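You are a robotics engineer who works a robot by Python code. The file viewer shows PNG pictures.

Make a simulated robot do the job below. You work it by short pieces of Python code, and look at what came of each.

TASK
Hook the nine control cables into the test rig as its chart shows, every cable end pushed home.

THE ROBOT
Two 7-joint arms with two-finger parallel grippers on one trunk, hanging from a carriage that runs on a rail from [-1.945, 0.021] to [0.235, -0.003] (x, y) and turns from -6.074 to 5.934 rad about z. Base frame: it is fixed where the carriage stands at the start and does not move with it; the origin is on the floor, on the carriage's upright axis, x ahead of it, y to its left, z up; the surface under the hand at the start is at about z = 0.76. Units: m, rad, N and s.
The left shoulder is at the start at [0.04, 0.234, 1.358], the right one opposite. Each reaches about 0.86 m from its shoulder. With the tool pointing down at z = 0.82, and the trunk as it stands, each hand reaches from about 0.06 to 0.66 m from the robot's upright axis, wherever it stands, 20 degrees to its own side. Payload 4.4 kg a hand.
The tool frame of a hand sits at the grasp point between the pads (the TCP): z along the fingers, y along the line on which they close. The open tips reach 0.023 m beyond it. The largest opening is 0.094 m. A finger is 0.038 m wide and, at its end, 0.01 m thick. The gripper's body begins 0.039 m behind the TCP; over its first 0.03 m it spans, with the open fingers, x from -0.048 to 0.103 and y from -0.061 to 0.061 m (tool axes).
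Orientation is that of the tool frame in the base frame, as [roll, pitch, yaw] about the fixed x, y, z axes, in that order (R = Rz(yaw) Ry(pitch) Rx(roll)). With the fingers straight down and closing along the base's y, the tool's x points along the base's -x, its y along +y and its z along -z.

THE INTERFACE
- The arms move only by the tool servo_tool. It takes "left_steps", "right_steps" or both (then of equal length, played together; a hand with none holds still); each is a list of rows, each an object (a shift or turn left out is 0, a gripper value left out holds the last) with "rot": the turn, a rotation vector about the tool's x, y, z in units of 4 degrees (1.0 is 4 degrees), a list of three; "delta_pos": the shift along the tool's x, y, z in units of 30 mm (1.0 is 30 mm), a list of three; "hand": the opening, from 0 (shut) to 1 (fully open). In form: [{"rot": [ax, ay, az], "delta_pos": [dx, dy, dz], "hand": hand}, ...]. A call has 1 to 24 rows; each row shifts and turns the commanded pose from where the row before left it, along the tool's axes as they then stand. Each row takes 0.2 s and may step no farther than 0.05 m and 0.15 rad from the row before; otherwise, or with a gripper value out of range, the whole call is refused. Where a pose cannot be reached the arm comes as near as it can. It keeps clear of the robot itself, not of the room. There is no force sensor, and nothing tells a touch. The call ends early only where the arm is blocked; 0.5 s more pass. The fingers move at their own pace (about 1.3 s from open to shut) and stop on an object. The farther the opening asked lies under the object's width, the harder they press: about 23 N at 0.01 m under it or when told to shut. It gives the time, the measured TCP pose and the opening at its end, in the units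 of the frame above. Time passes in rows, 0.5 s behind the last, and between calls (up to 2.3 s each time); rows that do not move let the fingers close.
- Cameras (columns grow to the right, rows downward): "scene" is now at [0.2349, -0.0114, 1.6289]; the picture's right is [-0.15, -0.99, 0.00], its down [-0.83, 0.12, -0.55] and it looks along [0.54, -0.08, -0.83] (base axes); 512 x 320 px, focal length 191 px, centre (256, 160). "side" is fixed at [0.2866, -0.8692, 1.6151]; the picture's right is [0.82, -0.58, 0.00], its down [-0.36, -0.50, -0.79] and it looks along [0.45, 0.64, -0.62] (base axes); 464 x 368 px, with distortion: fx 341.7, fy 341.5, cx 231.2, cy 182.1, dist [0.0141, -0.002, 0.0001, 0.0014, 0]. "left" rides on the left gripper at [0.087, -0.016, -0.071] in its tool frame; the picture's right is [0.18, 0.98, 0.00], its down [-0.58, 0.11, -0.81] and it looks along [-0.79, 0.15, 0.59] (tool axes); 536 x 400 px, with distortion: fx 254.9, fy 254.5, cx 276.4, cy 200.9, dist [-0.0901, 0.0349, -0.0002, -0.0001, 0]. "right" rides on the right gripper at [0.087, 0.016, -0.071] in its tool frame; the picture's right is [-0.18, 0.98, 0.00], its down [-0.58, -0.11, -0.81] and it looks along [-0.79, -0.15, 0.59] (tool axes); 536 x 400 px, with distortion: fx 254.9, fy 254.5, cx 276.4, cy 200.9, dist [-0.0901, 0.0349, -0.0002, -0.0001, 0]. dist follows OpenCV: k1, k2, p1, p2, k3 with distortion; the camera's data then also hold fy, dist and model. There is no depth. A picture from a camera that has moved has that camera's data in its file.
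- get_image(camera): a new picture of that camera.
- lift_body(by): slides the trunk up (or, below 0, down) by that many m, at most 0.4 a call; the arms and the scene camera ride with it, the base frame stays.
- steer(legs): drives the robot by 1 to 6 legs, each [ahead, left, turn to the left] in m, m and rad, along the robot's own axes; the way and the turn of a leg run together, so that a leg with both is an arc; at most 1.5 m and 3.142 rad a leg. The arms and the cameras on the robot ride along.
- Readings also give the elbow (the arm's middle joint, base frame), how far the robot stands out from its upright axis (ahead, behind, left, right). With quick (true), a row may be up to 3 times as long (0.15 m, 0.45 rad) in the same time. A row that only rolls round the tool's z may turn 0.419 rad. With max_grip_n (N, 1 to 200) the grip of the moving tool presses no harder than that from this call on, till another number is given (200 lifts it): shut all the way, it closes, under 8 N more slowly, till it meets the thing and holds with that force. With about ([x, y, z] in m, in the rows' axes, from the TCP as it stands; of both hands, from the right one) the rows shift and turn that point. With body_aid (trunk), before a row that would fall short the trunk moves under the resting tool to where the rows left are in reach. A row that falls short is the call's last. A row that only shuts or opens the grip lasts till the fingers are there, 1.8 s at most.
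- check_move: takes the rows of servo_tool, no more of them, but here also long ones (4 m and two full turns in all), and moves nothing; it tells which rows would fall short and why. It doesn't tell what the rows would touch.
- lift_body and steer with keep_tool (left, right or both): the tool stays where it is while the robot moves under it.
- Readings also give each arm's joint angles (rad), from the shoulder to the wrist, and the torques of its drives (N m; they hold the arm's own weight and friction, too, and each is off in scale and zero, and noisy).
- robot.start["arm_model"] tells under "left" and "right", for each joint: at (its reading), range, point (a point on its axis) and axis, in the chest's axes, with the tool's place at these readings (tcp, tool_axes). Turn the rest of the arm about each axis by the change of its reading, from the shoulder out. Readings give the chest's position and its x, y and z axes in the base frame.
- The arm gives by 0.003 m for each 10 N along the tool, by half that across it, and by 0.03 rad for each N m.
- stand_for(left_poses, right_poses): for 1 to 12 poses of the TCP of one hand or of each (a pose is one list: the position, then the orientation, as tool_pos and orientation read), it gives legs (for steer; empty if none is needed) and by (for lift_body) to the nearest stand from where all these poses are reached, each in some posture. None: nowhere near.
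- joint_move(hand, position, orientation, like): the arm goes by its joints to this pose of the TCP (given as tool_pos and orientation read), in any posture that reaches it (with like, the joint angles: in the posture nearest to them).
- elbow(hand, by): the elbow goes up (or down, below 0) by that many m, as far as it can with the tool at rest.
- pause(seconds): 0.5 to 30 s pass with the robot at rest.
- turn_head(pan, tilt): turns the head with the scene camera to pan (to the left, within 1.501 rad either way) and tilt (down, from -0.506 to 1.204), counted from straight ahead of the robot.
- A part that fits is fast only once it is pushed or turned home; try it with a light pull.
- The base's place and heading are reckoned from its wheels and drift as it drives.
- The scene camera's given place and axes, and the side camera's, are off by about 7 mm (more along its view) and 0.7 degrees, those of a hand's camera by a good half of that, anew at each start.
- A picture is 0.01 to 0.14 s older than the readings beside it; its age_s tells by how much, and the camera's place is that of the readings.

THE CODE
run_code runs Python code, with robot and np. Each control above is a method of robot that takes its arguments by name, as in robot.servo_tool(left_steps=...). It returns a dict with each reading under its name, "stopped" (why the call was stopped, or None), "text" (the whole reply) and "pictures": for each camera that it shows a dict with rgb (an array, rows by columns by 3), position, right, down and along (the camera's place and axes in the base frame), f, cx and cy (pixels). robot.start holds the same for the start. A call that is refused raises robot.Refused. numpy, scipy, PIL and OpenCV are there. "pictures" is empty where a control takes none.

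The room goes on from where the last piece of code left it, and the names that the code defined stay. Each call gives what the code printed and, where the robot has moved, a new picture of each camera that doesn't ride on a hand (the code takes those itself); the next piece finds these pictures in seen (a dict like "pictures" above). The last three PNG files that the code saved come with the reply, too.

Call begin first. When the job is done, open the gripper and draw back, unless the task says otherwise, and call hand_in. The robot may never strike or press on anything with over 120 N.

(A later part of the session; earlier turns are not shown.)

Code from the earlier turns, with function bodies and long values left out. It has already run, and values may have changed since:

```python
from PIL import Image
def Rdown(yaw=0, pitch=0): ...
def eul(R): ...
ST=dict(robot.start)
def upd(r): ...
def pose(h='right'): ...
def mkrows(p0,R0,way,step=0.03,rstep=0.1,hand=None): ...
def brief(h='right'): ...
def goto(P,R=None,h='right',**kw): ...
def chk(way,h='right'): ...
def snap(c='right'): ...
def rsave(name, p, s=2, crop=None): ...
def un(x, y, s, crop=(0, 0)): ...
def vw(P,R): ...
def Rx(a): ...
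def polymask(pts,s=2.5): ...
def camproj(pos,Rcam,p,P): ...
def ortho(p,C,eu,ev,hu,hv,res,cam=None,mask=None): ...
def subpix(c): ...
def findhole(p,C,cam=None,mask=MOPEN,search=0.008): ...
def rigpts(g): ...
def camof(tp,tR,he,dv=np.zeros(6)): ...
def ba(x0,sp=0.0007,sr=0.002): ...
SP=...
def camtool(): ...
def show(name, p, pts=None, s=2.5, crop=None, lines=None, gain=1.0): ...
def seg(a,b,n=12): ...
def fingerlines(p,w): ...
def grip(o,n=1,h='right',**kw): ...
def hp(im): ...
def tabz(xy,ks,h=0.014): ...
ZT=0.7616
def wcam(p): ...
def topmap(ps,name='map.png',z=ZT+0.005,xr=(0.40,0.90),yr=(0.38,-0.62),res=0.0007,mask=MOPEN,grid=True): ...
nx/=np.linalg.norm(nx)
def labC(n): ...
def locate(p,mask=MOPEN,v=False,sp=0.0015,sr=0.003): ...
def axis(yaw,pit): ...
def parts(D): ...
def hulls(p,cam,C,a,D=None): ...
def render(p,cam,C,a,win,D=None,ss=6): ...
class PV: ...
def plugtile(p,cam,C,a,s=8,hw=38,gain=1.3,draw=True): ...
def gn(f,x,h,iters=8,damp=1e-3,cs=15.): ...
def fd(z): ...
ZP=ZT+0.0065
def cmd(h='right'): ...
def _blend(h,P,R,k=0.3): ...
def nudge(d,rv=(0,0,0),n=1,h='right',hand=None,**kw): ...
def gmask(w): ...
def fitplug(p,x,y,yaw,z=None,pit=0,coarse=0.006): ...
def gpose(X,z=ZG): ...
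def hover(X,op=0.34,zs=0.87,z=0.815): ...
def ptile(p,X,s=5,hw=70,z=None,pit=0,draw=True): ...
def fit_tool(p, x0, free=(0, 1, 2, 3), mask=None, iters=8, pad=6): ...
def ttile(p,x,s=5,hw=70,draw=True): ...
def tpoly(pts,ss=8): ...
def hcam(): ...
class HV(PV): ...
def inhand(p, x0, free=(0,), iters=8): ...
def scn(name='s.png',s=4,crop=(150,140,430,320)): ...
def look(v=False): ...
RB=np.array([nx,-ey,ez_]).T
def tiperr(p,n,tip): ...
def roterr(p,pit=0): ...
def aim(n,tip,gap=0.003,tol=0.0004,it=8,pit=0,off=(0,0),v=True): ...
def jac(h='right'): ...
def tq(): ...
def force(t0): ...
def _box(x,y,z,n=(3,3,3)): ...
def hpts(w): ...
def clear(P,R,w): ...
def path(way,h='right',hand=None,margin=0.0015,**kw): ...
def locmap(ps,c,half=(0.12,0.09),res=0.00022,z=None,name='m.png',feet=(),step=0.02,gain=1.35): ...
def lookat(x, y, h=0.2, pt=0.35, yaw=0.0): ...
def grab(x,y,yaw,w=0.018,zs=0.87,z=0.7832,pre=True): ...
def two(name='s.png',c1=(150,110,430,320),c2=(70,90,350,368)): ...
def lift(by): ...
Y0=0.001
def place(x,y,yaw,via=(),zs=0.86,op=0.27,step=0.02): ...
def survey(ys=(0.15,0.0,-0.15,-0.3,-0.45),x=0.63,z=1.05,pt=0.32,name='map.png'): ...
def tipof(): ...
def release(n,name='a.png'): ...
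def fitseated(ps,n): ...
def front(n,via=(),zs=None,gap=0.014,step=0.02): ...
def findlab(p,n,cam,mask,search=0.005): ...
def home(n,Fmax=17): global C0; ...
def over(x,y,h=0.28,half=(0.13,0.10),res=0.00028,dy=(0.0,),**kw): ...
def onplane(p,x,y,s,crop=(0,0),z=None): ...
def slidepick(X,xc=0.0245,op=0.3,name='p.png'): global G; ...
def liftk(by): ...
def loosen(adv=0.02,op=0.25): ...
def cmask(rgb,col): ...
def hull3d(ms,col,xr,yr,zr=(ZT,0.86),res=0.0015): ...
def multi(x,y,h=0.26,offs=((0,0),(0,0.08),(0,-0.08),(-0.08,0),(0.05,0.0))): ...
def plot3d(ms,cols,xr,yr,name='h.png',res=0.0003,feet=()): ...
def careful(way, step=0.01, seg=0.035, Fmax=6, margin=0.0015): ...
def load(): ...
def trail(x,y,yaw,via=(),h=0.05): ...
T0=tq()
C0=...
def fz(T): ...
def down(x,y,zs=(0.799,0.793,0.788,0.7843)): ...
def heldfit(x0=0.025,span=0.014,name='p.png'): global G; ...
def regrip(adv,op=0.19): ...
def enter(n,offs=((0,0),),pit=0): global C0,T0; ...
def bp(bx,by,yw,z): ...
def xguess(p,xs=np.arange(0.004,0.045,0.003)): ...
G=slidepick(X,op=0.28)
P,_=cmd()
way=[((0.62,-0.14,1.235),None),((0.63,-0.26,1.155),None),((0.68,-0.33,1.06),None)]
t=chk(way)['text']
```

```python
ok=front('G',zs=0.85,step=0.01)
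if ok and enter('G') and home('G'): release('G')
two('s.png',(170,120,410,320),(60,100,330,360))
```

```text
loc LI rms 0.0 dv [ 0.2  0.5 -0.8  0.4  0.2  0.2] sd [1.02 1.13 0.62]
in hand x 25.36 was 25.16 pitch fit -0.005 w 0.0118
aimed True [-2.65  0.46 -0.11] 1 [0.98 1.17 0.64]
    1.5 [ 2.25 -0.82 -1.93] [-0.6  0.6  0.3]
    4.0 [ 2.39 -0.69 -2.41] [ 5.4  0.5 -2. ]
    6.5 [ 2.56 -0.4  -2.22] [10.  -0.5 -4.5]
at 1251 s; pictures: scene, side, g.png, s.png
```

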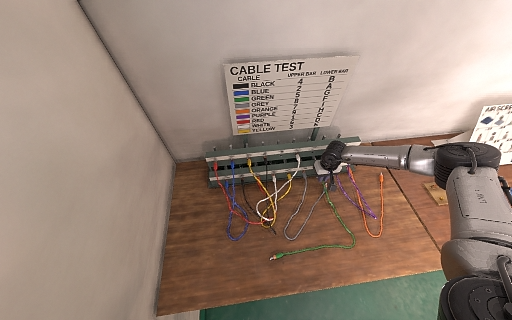

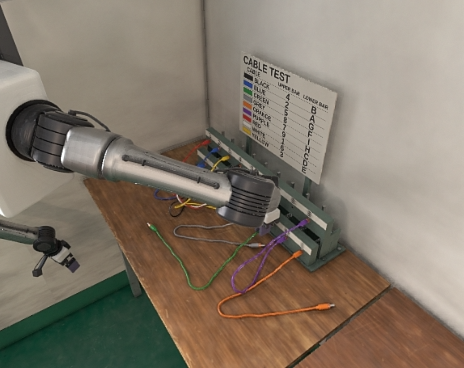

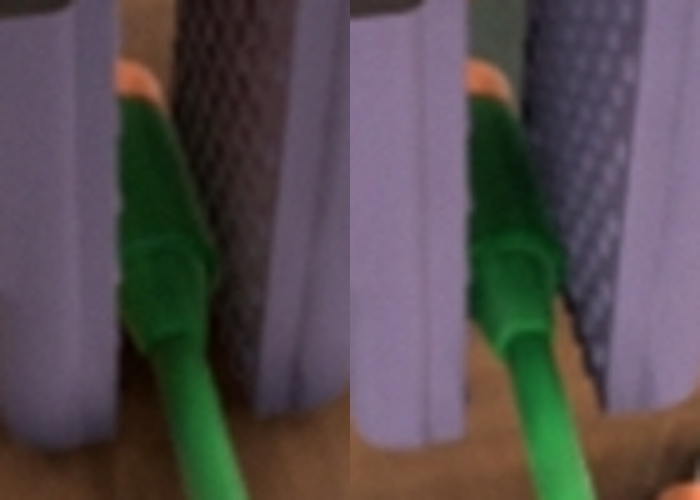

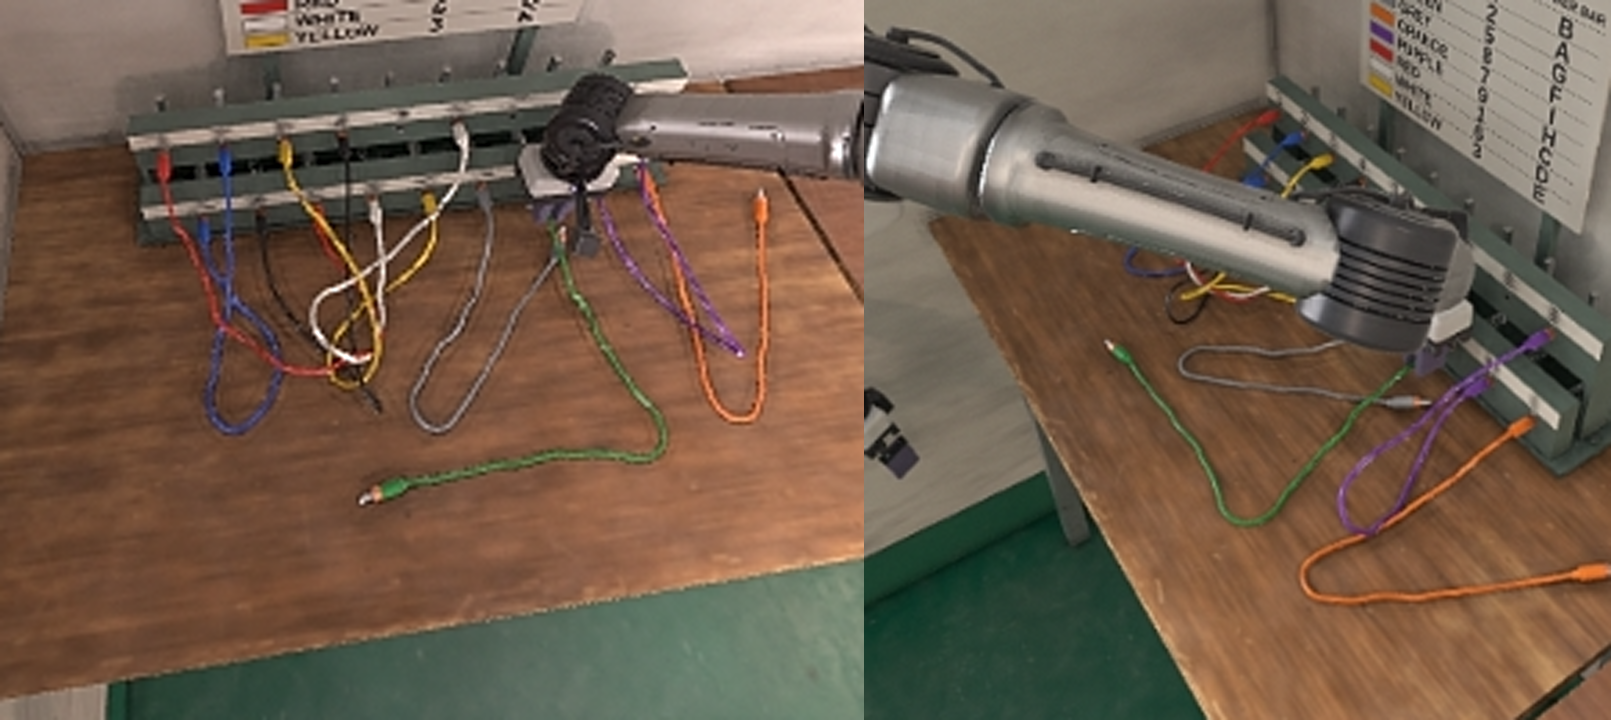

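```python
p=look(True);show('r.png',p,s=2,gain=1.3)
xi,s,_=inhand(p,[G['x'],Y0,G['z'],0,0]);xp,s2,_=inhand(p,[G['x'],Y0,G['z'],0,0],(0,4));print(xi,xp,G['z'],tiperr(p,'G',tipof()))
```

```text
loc LI rms 0.0 dv [ 0.7  0.6 -0.1  0.   0.   0.5] sd [1.   1.2  0.63]
[ 0.0252  0.001  -0.015   0.      0.    ] [ 0.0253  0.001  -0.015   0.     -0.0113] -0.014990134264702032 [-0.0029 -0.0001 -0.0005]
at 1251 s; pictures: r.png
```

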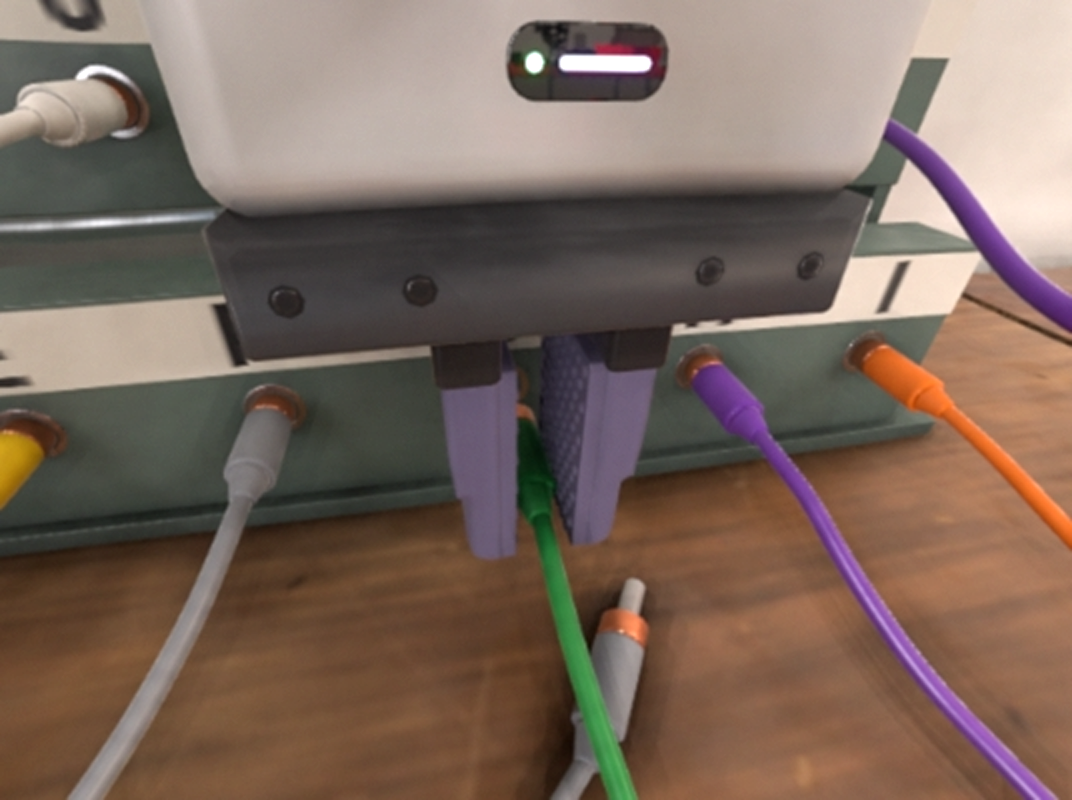

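```python
def rings(p,ns,name='r.png',r=0.0092):
    ts=[]
    for n in ns:
        th=np.linspace(0,2*np.pi,60);C=SP[n]+r*(np.outer(np.cos(th),RB[:,1])+np.outer(np.sin(th),RB[:,2]))
        uv=camproj(*p['cam'],p,C);c=camproj(*p['cam'],p,SP[n][None])[0];u,v=int(535-c[0]),int(399-c[1])
        u=np.clip(u,22,513);ts.append(show(None,p,lines=[uv],s=7,crop=(u-22,v-22,u+22,v+22),gain=1.5))
    Image.fromarray(np.hstack(ts)).save(name)
rings(p,['6','F','G','H','I'])
```

```text
at 1251 s; pictures: r.png
```

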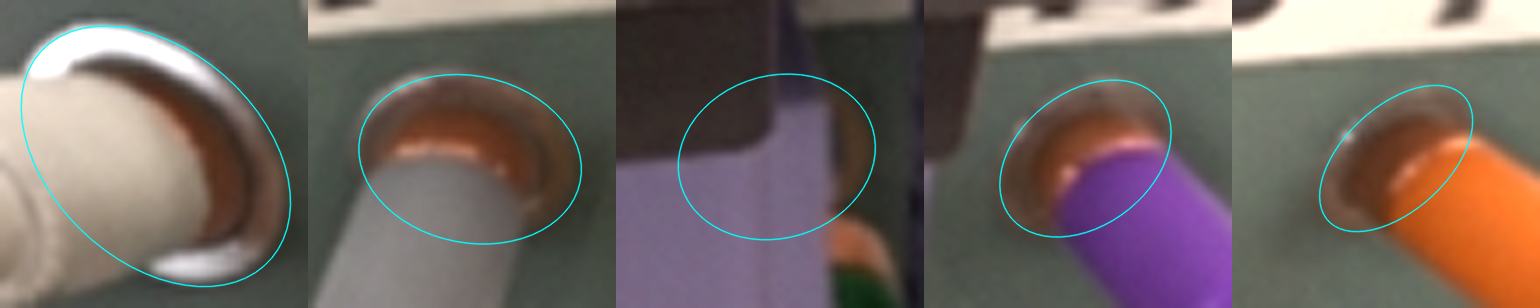

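```python
def enter(n,off=(0,0),pit=0):
    global T0,C0
    tip=tipof()
    p,ok=aim(n,tip,gap=0.003,off=off,pit=pit,v=False,tol=0.0007);T0=tq()
    p,ok=aim(n,tip,gap=0.0005,off=off,pit=pit,v=False,tol=0.0005)
    e=tiperr(p,n,tip);C0=e[0];print('aimed',ok,(e*1e3).round(2),p['n'],(p['sd']*1e3).round(2),force(T0).round(1))
    for k in range(4):
        d=0.002-C0 if k==0 else 0.0025
        lat=-(RB@np.array([0,e[1]-off[0],e[2]-off[1]]))*0.6 if k==1 and np.hypot(e[1]-off[0],e[2]-off[1])>0.0009 else 0
        nudge(nx*d+lat);C0+=d;p=look();e=tiperr(p,n,tip);F=force(T0)
        print('   ',round(C0*1e3,1),(e*1e3).round(2),F.round(1))
        if k>=2 and e[0]>0.0042: return True
        if F[0]>6.5: break
    nudge(-nx*(C0+0.003),n=2)
    return False
if enter('G') and home('G'): release('G')
two('s.png',(170,120,410,320),(60,100,330,360))
```

```text
aimed True [-0.84  0.2   0.43] 1 [1.02 1.22 0.64] [-0.  -0.1  1. ]
    2.0 [ 2.62 -0.67  0.32] [ 0.6  0.4 -0.3]
    4.5 [ 3.3  -0.07 -0.1 ] [ 3.2 -0.6 -2. ]
    7.0 [ 6.24 -0.06 -0.21] [ 2.6 -0.8 -3. ]
push 10:8.1/5N 13:9.9/8N 16:10.8/11N 18:13.7/9N 19:14.6/10N 21:14.7/14N 22:14.7/18N end [14.74 -0.04 -0.34]
relaxed [14.76 -0.04 -0.32] [ 1.8 -0.1 -0. ]
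seated G [-2.02  0.    0.  ] [-0.026 -0.086] 8.6 [2, 5, 4]
at 1262 s; pictures: scene, side, a.png, s.png
```

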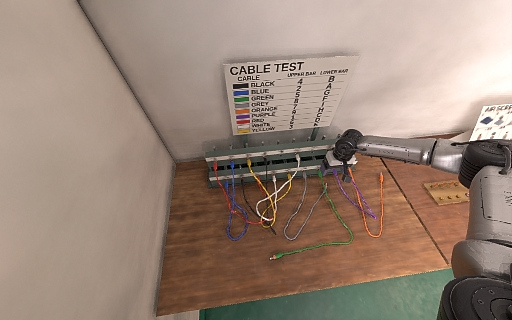

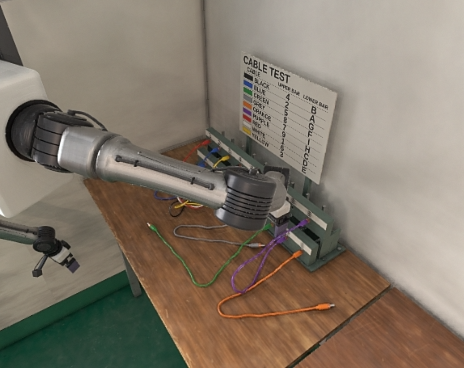

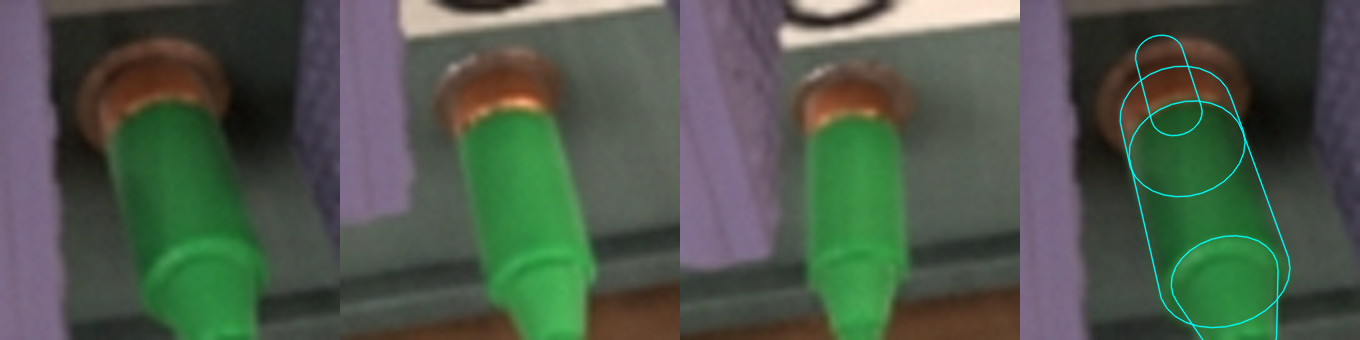

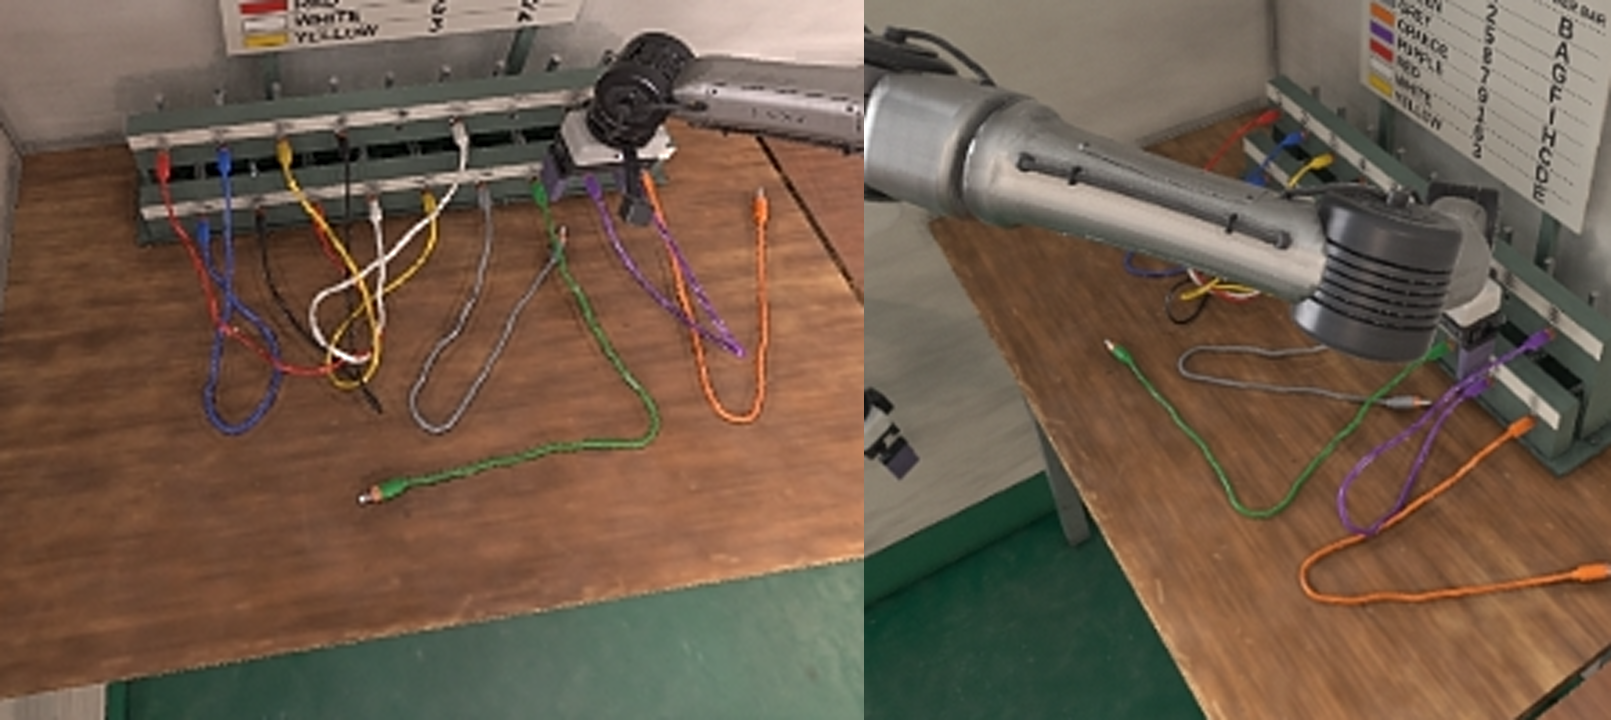

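```python
P,_=cmd();path([((P[0]-0.01,P[1]+0.03,P[2]+0.02),None),((0.78,-0.28,0.95),None)],step=0.02,hand=0.5)
ms=multi(0.74,-0.26,h=0.27,offs=((0,0),(0,0.07),(0,-0.07),(-0.07,0)))
locmap(ms,(0.74,-0.26),(0.13,0.11),res=0.00025,z=ZP)
V=plot3d(ms,['green','grey','purple','white'],(0.60,0.87),(-0.42,-0.10),res=0.0004)
```

```text
at 1268 s; pictures: scene, side, m.png, h.png
```

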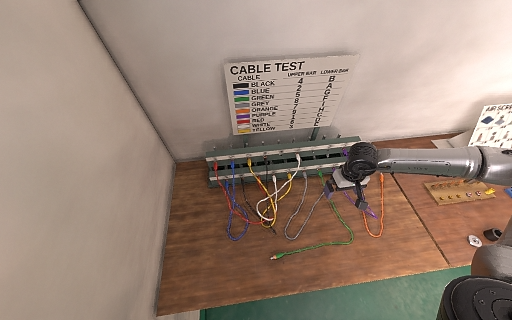

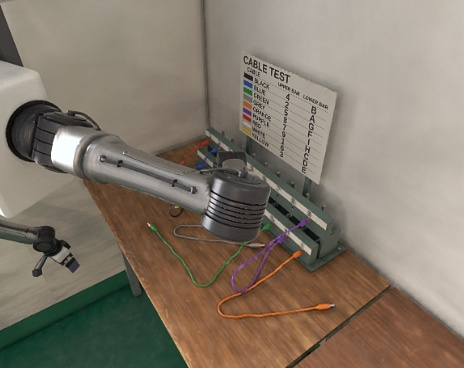

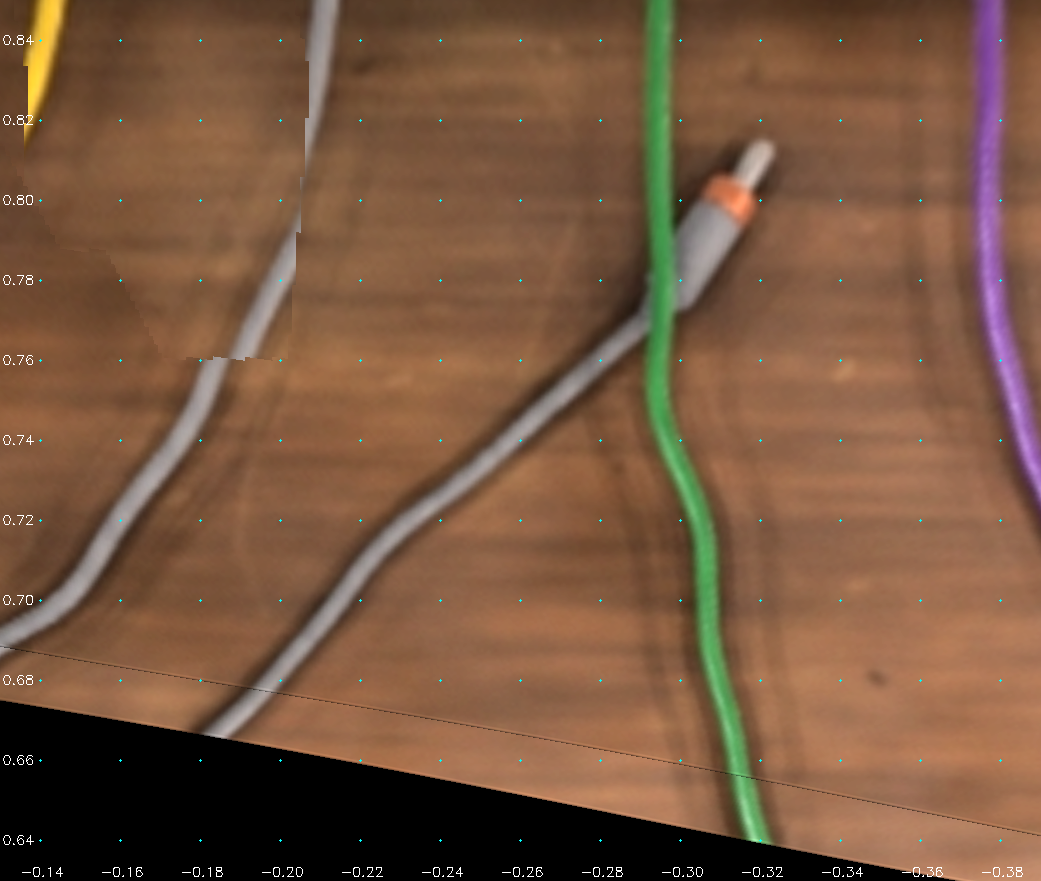

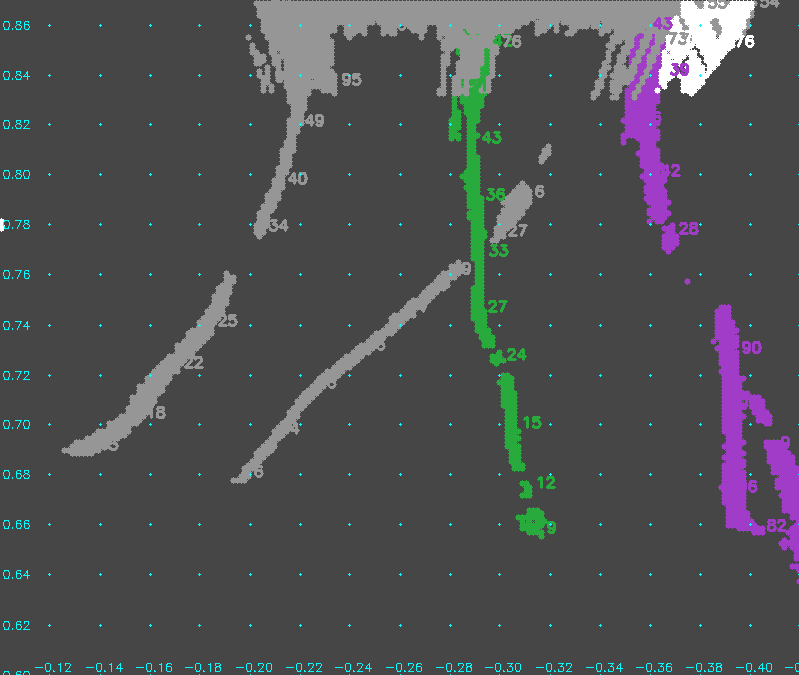

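```python
path([((0.73,-0.25,0.93),Rdown(-0.86)),((0.738,-0.256,0.86),None)],hand=0.19,step=0.02)
path([((0.738,-0.256,0.815),None)],step=0.012);p=look(True)
locmap([p],(0.745,-0.255),(0.06,0.05),res=0.00015,z=ZT+0.004,feet=[(0.738,-0.256,-0.86,0.018)],step=0.01);print(brief());show('r.png',p,s=2)
```

```text
loc LF rms 0.0 dv [-0.2  0.3 -1.  -0.1  0.4  0.2] sd [1.39 0.52 0.62]
t=1272.5 right p=[ 0.7394 -0.2557  0.8148] e=[-3.139  0.001  2.284] w=0.0175 q=[ 0.88  1.28 -1.6   1.84 -2.    0.99 -1.18] el=[ 0.598 -0.481  1.166] out=[0.424, 0.172, 0.411, 0.653] cz=1.2568 stop=None
at 1272 s; pictures: scene, side, m.png, r.png
```

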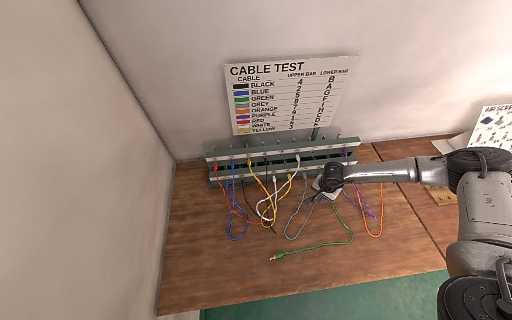

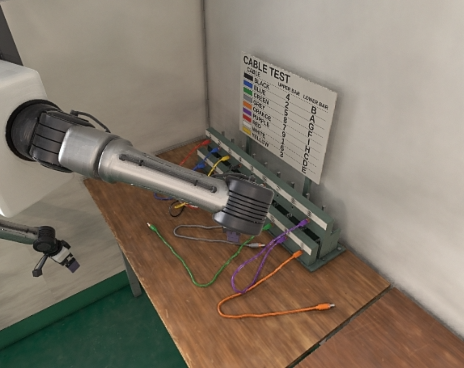

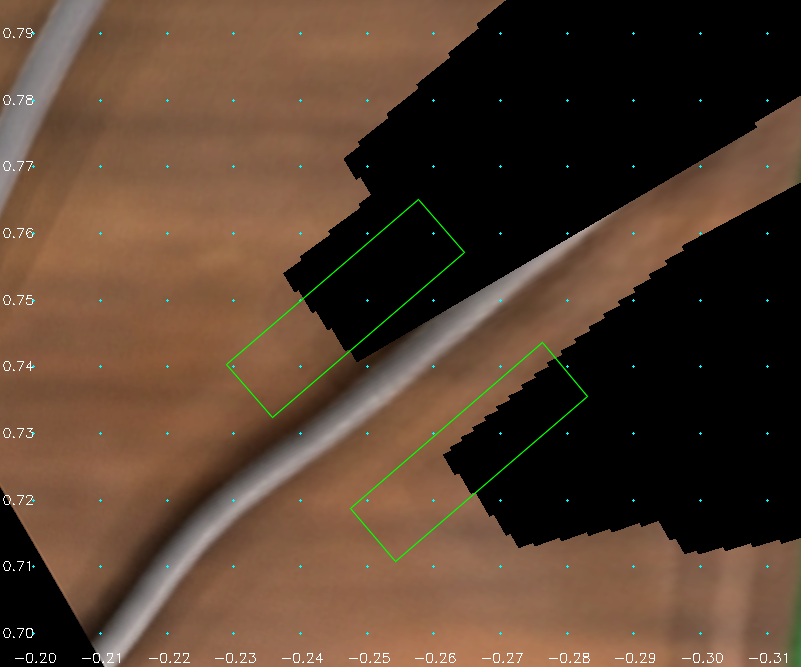

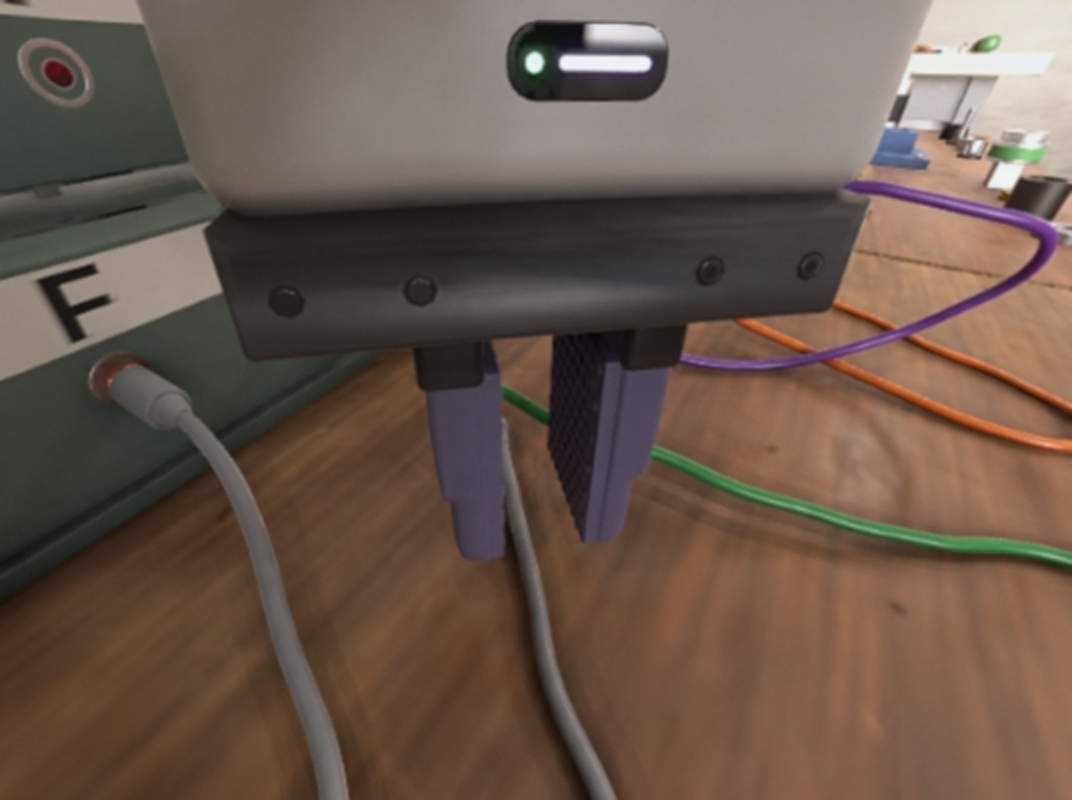

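```python
down(0.738,-0.2555,zs=(0.799,0.792,0.787,0.7835));print(grip(0,2),pose()[0])
if not 0.002<ST['right_grip_width']<0.0065: raise Exception('no cable')
path([((0.735,-0.252,0.786),None),((0.705,-0.225,0.786),Rdown(-0.65)),((0.675,-0.212,0.786),Rdown(-0.45)),((0.645,-0.212,0.786),Rdown(-0.3))],step=0.007,margin=-0.002)
p=look();show('r.png',p,s=2);two('s.png',(230,130,410,290),(130,160,330,330));print(load())
```

```text
0.0041 [ 0.7393 -0.2557  0.7831]
[-0.1373  0.136 ]
at 1280 s; pictures: scene, side, r.png, s.png
```

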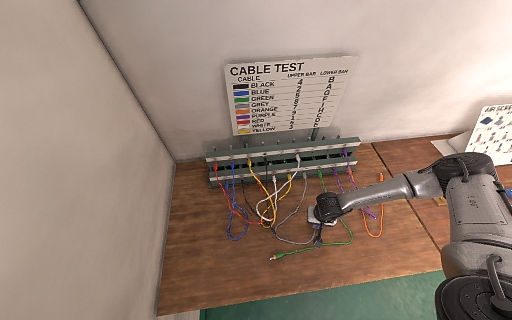

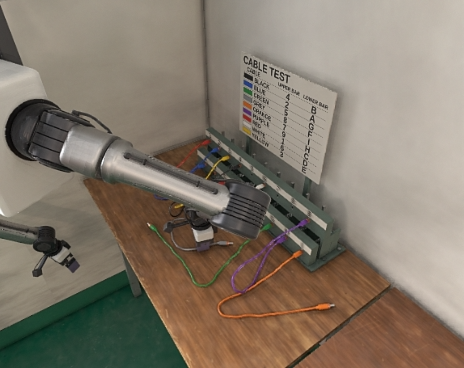

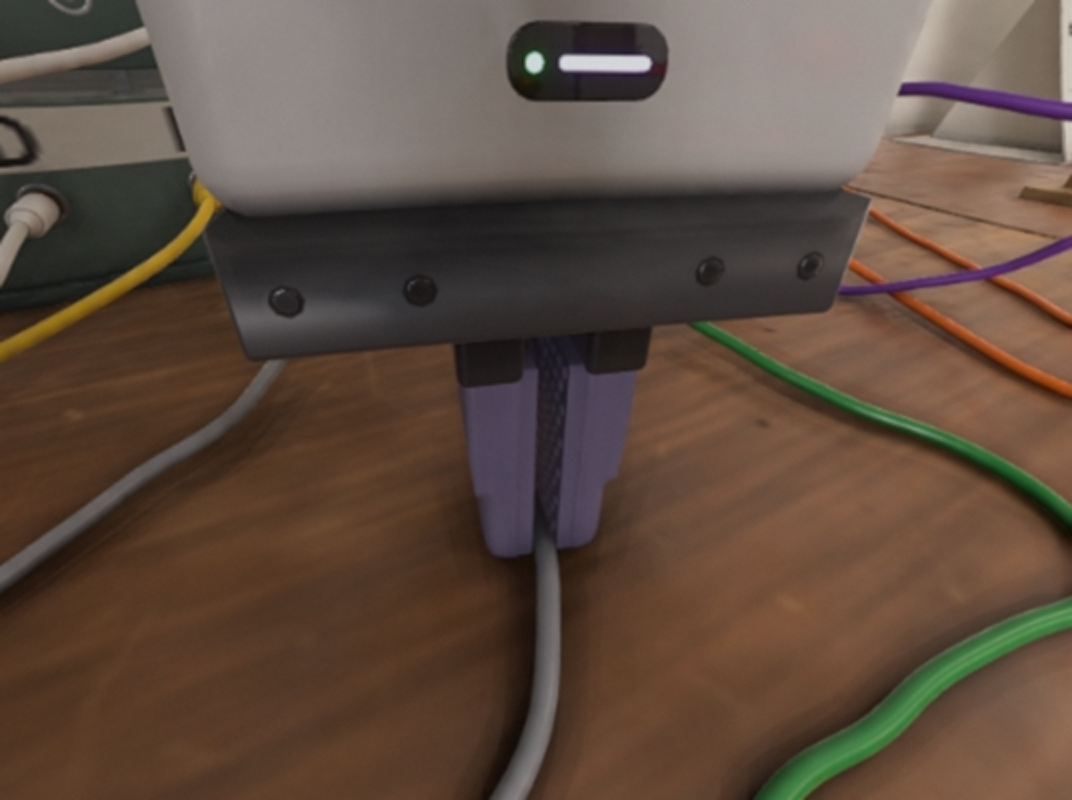

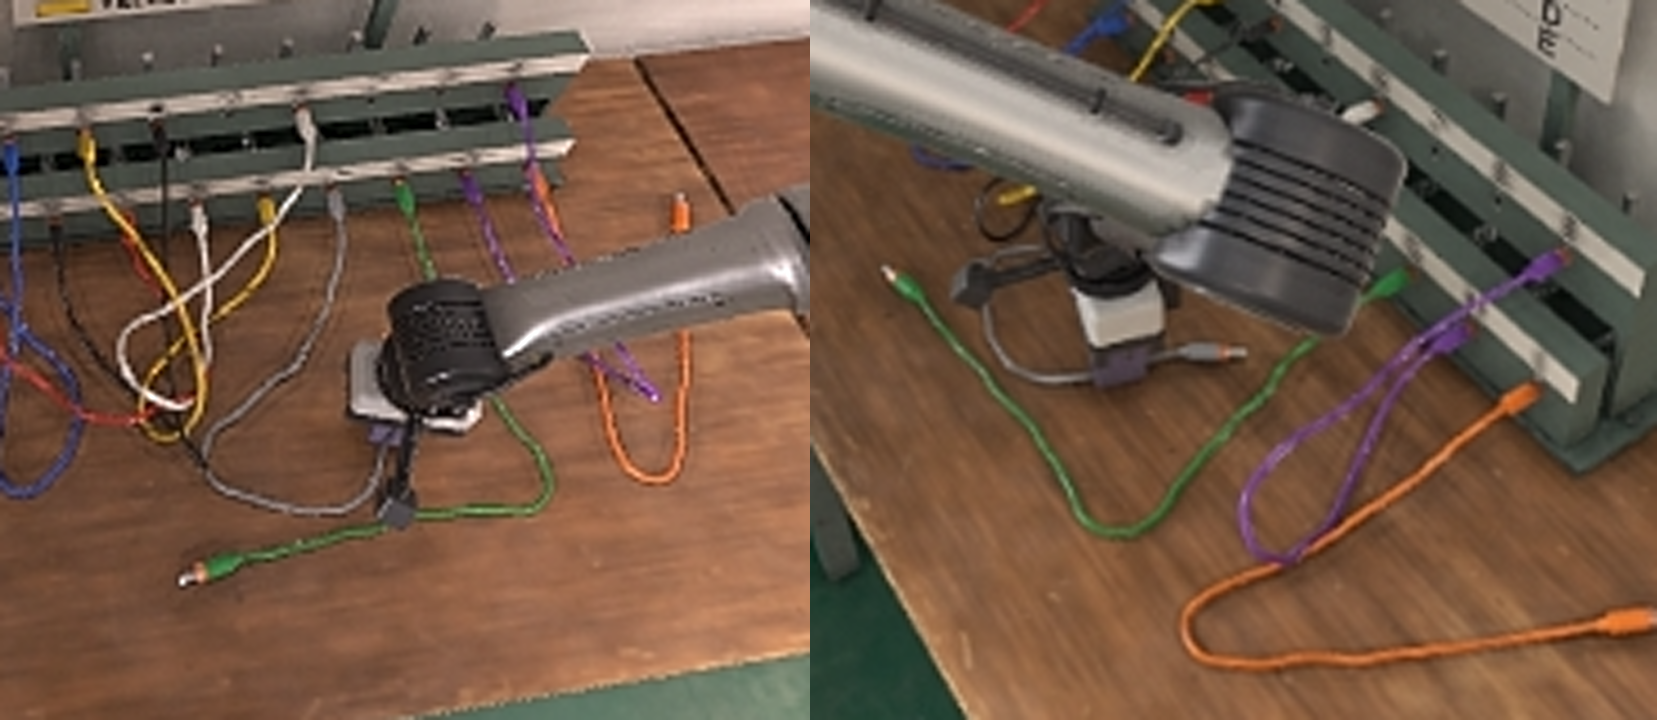

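```python
path([((0.652,-0.208,0.7845),Rdown(-0.5))],step=0.005,margin=-0.002)
pa=loosen(0.02,0.25);two('s.png',(230,130,410,290),(130,160,330,330));print(brief())
```

```text
t=1283.6 right p=[ 0.6706 -0.2171  0.7854] e=[3.139 0.    2.637] w=0.0234 q=[ 0.81  1.22 -1.67  1.98 -2.22  0.97 -1.25] el=[ 0.599 -0.467  1.147] out=[0.374, 0.171, 0.411, 0.647] cz=1.2573 stop=None
at 1284 s; pictures: scene, side, b.png, s.png
```

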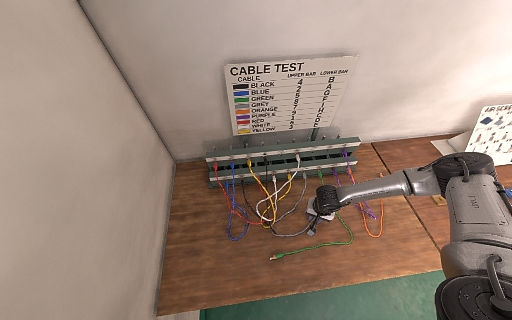

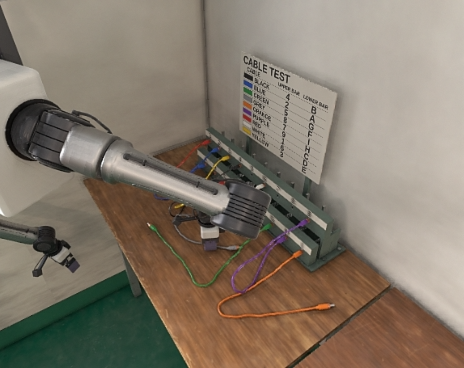

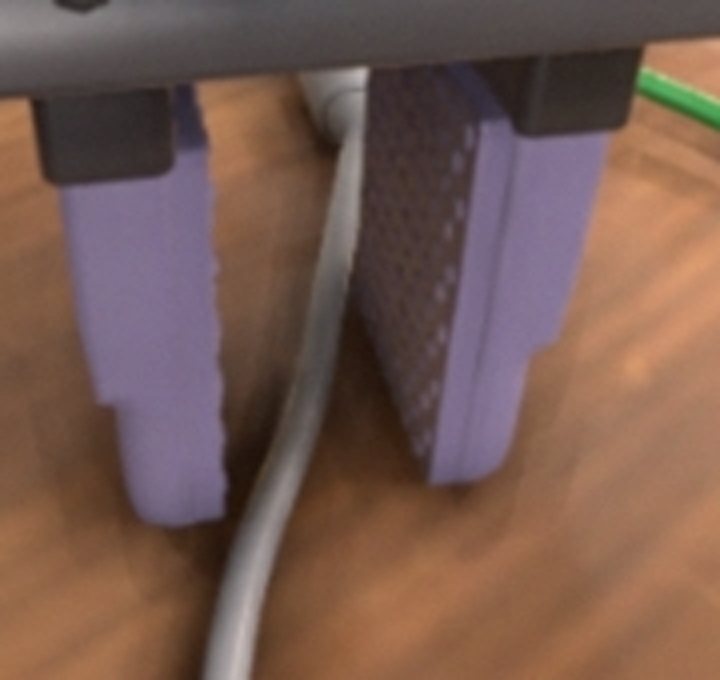

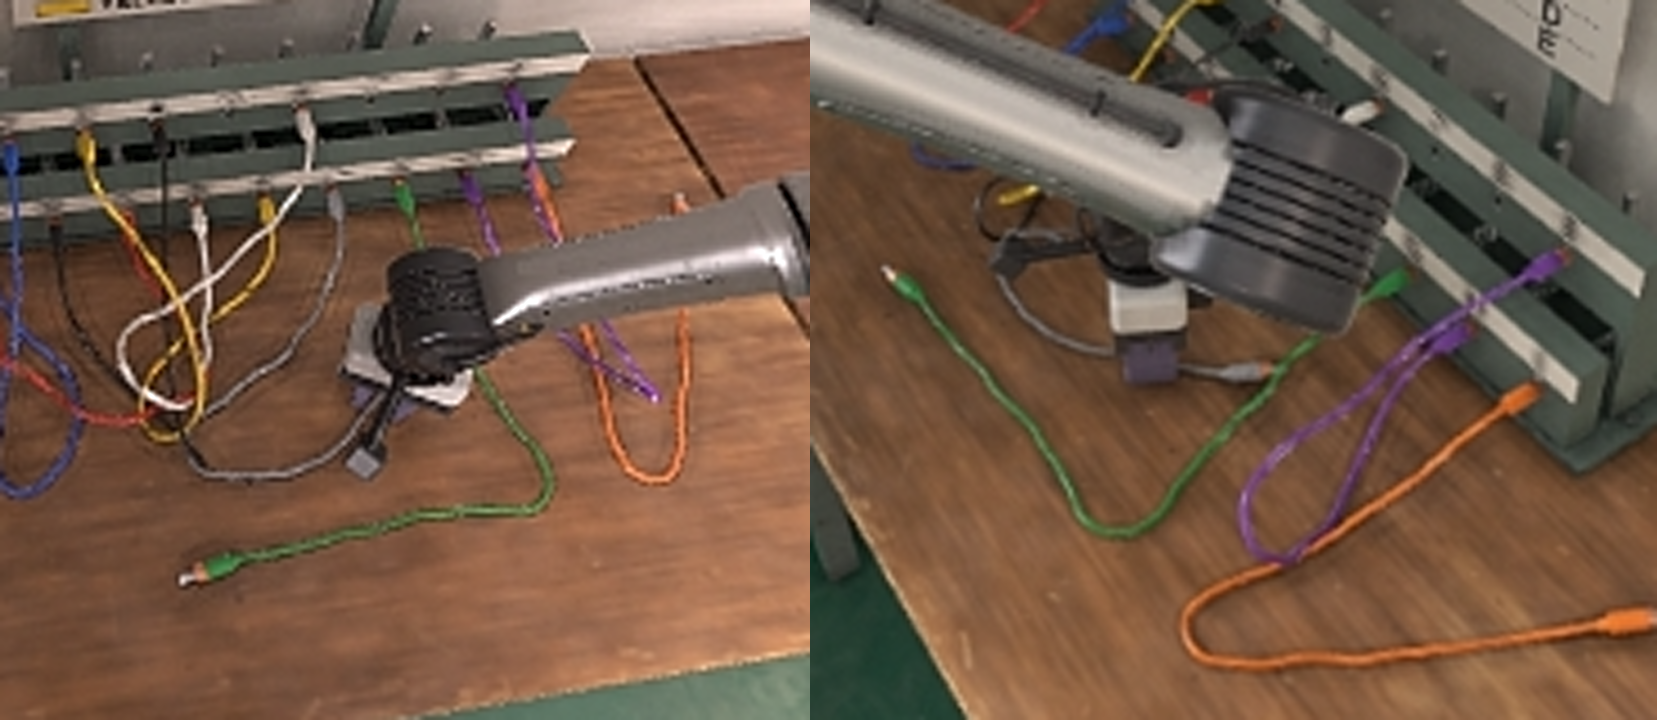

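```python
rl=onplane(pa,350,132,4,(190,150));c2=onplane(pa,295,430,4,(190,150));print(rl,c2);yw=np.arctan2(*(rl-c2)[1::-1]);print(yw)
a=axis(yw+0.15,0);P=rl-a*0.026;P[2]=0.7842
path([(P,Rdown(yw+0.15))],step=0.006,margin=-0.002);p=look();a0=show(None,p,s=4,crop=(190,150,370,320),gain=1.5)
print(grip(0,2))
path([((0.672,-0.218,0.7848),Rdown(-0.6))],step=0.006,margin=-0.002)
grip(0.2,1);p=look();a1=show(None,p,s=4,crop=(190,150,370,320),gain=1.5);pa=p
Image.fromarray(np.hstack([a0,a1])).save('b.png');two('s.png',(230,130,410,290),(130,160,330,330))
```

```text
[ 0.7093 -0.2604  0.7681] [ 0.6637 -0.2087  0.7681]
-0.848845164921878
0.0041
at 1289 s; pictures: scene, side, b.png, s.png
```

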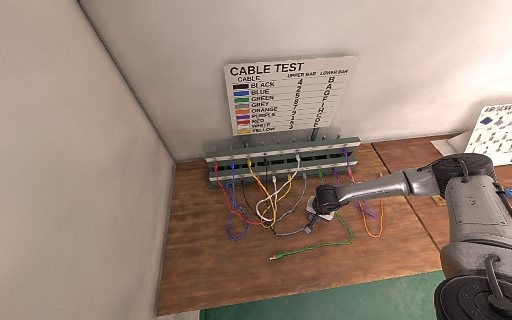

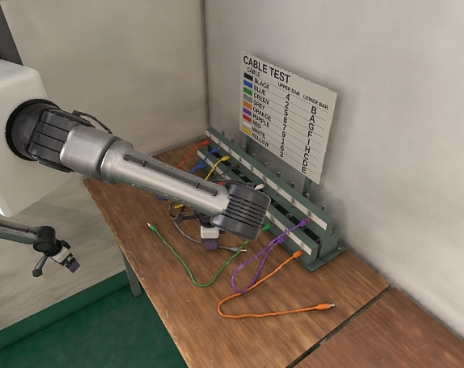

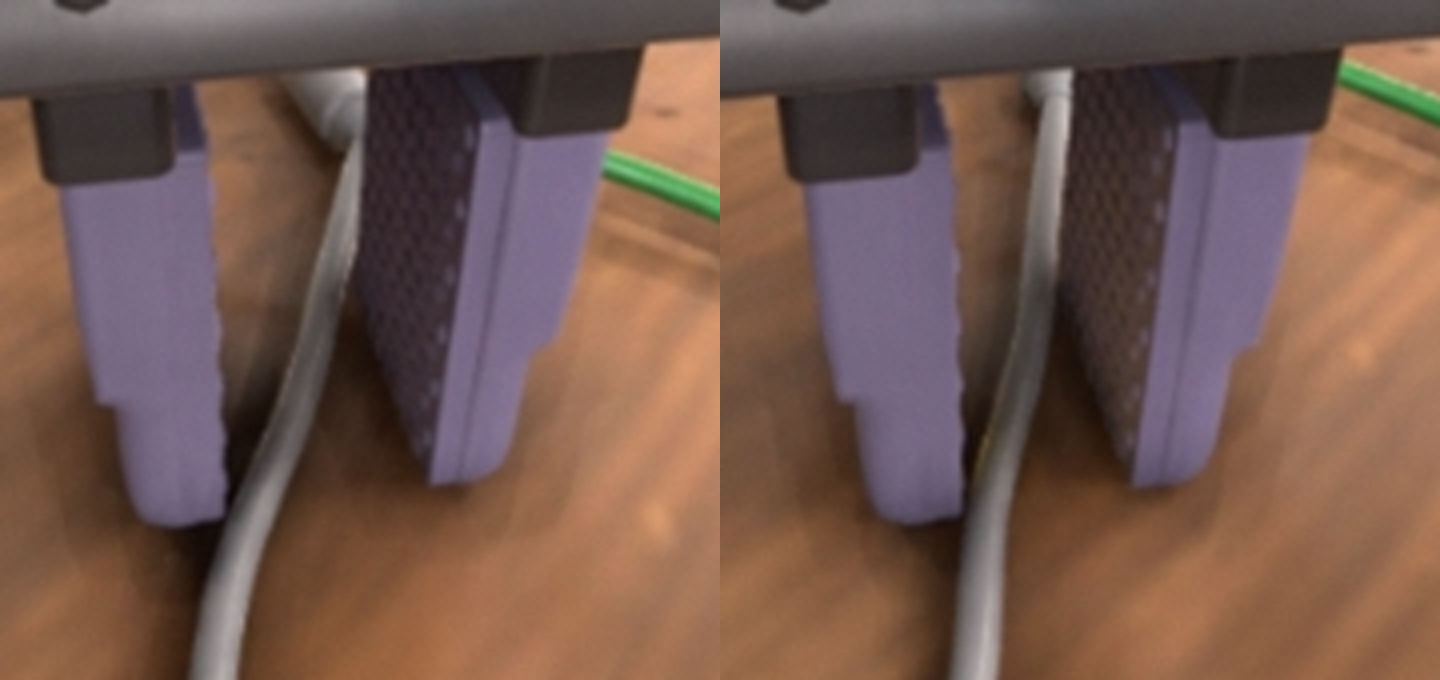

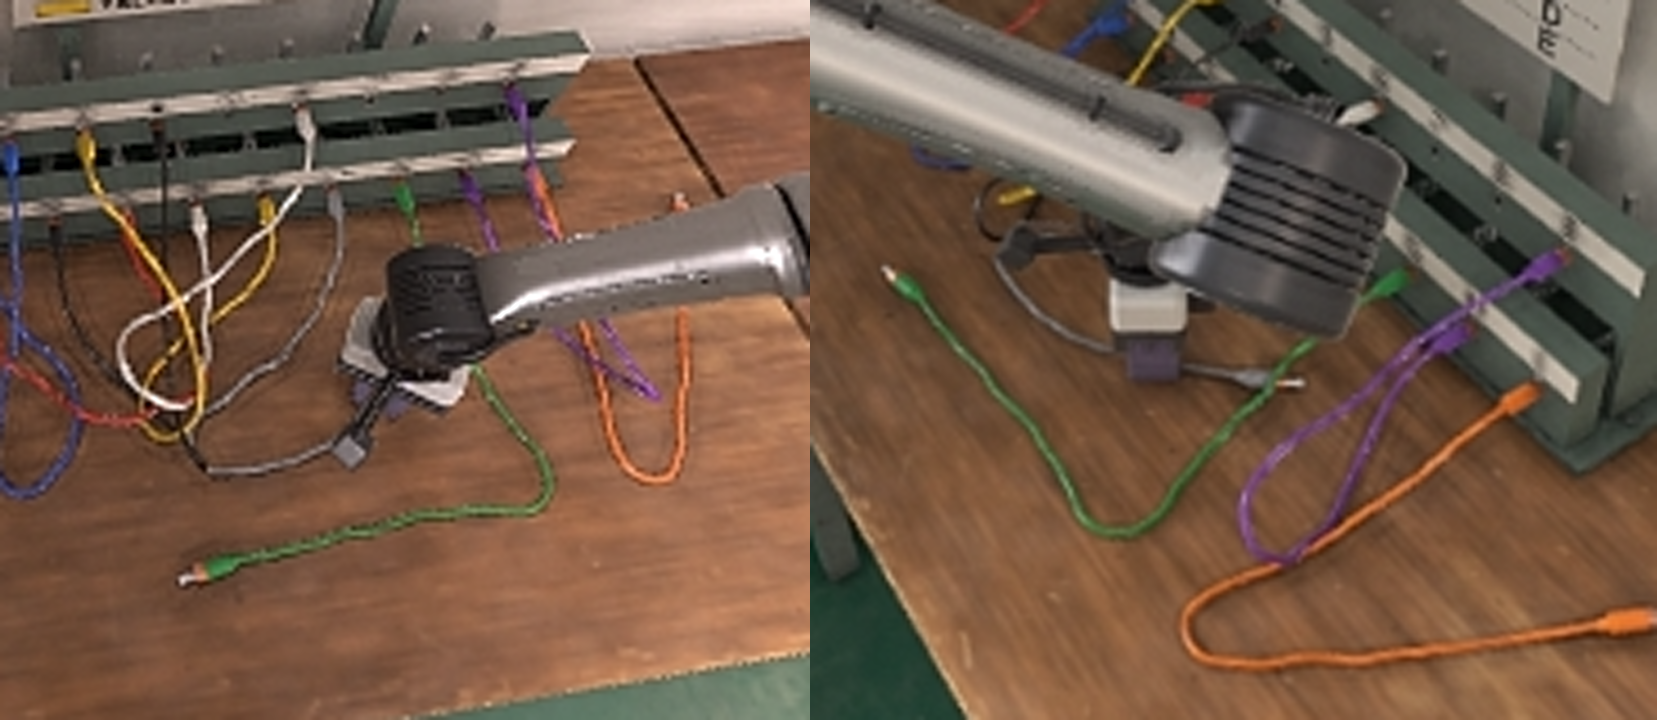

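```python
print(grip(0,2))
path([((0.645,-0.195,0.787),Rdown(-0.6))],step=0.007,margin=-0.002)
two('s0.png',(230,130,410,290),(130,160,330,330))
path([((0.645,-0.197,0.83),None),((0.65,-0.215,0.88),Rdown(-0.9))],step=0.01,margin=-0.002)
liftk(0.11)
way=[((0.61,-0.26,0.89),Rdown(-1.4)),((0.55,-0.30,0.885),Rdown(-1.85))];t=chk(way+[((0.52,-0.33,0.86),None),((0.53,-0.27,0.784),None)])['text'];print(t[:200])
if 'every row' in t: path(way,step=0.012)
two('s.png',(220,150,420,320),(110,160,330,350));print(brief())
```

```text
0.0047
t=1297.9 right p=[ 0.6483 -0.2151  0.8802] e=[-3.141  0.     2.241] w=0.0047 q=[ 0.77  1.2  -1.68  1.99 -2.29  0.96 -0.78] el=[ 0.596 -0.465  1.244] out=[0.355, 0.171, 0.41, 0.644] cz=1.3666 stop=None
every row is in reach
t=1301.3 right p=[ 0.5513 -0.3002  0.8862] e=[-3.141  0.     1.294] w=0.0047 q=[ 0.45  1.42 -1.63  2.17 -2.58  0.83  0.3 ] el=[ 0.539 -0.52   1.288] out=[0.283, 0.172, 0.411, 0.671] cz=1.3666 stop=None
at 1302 s; pictures: scene, side, s0.png, s.png
```

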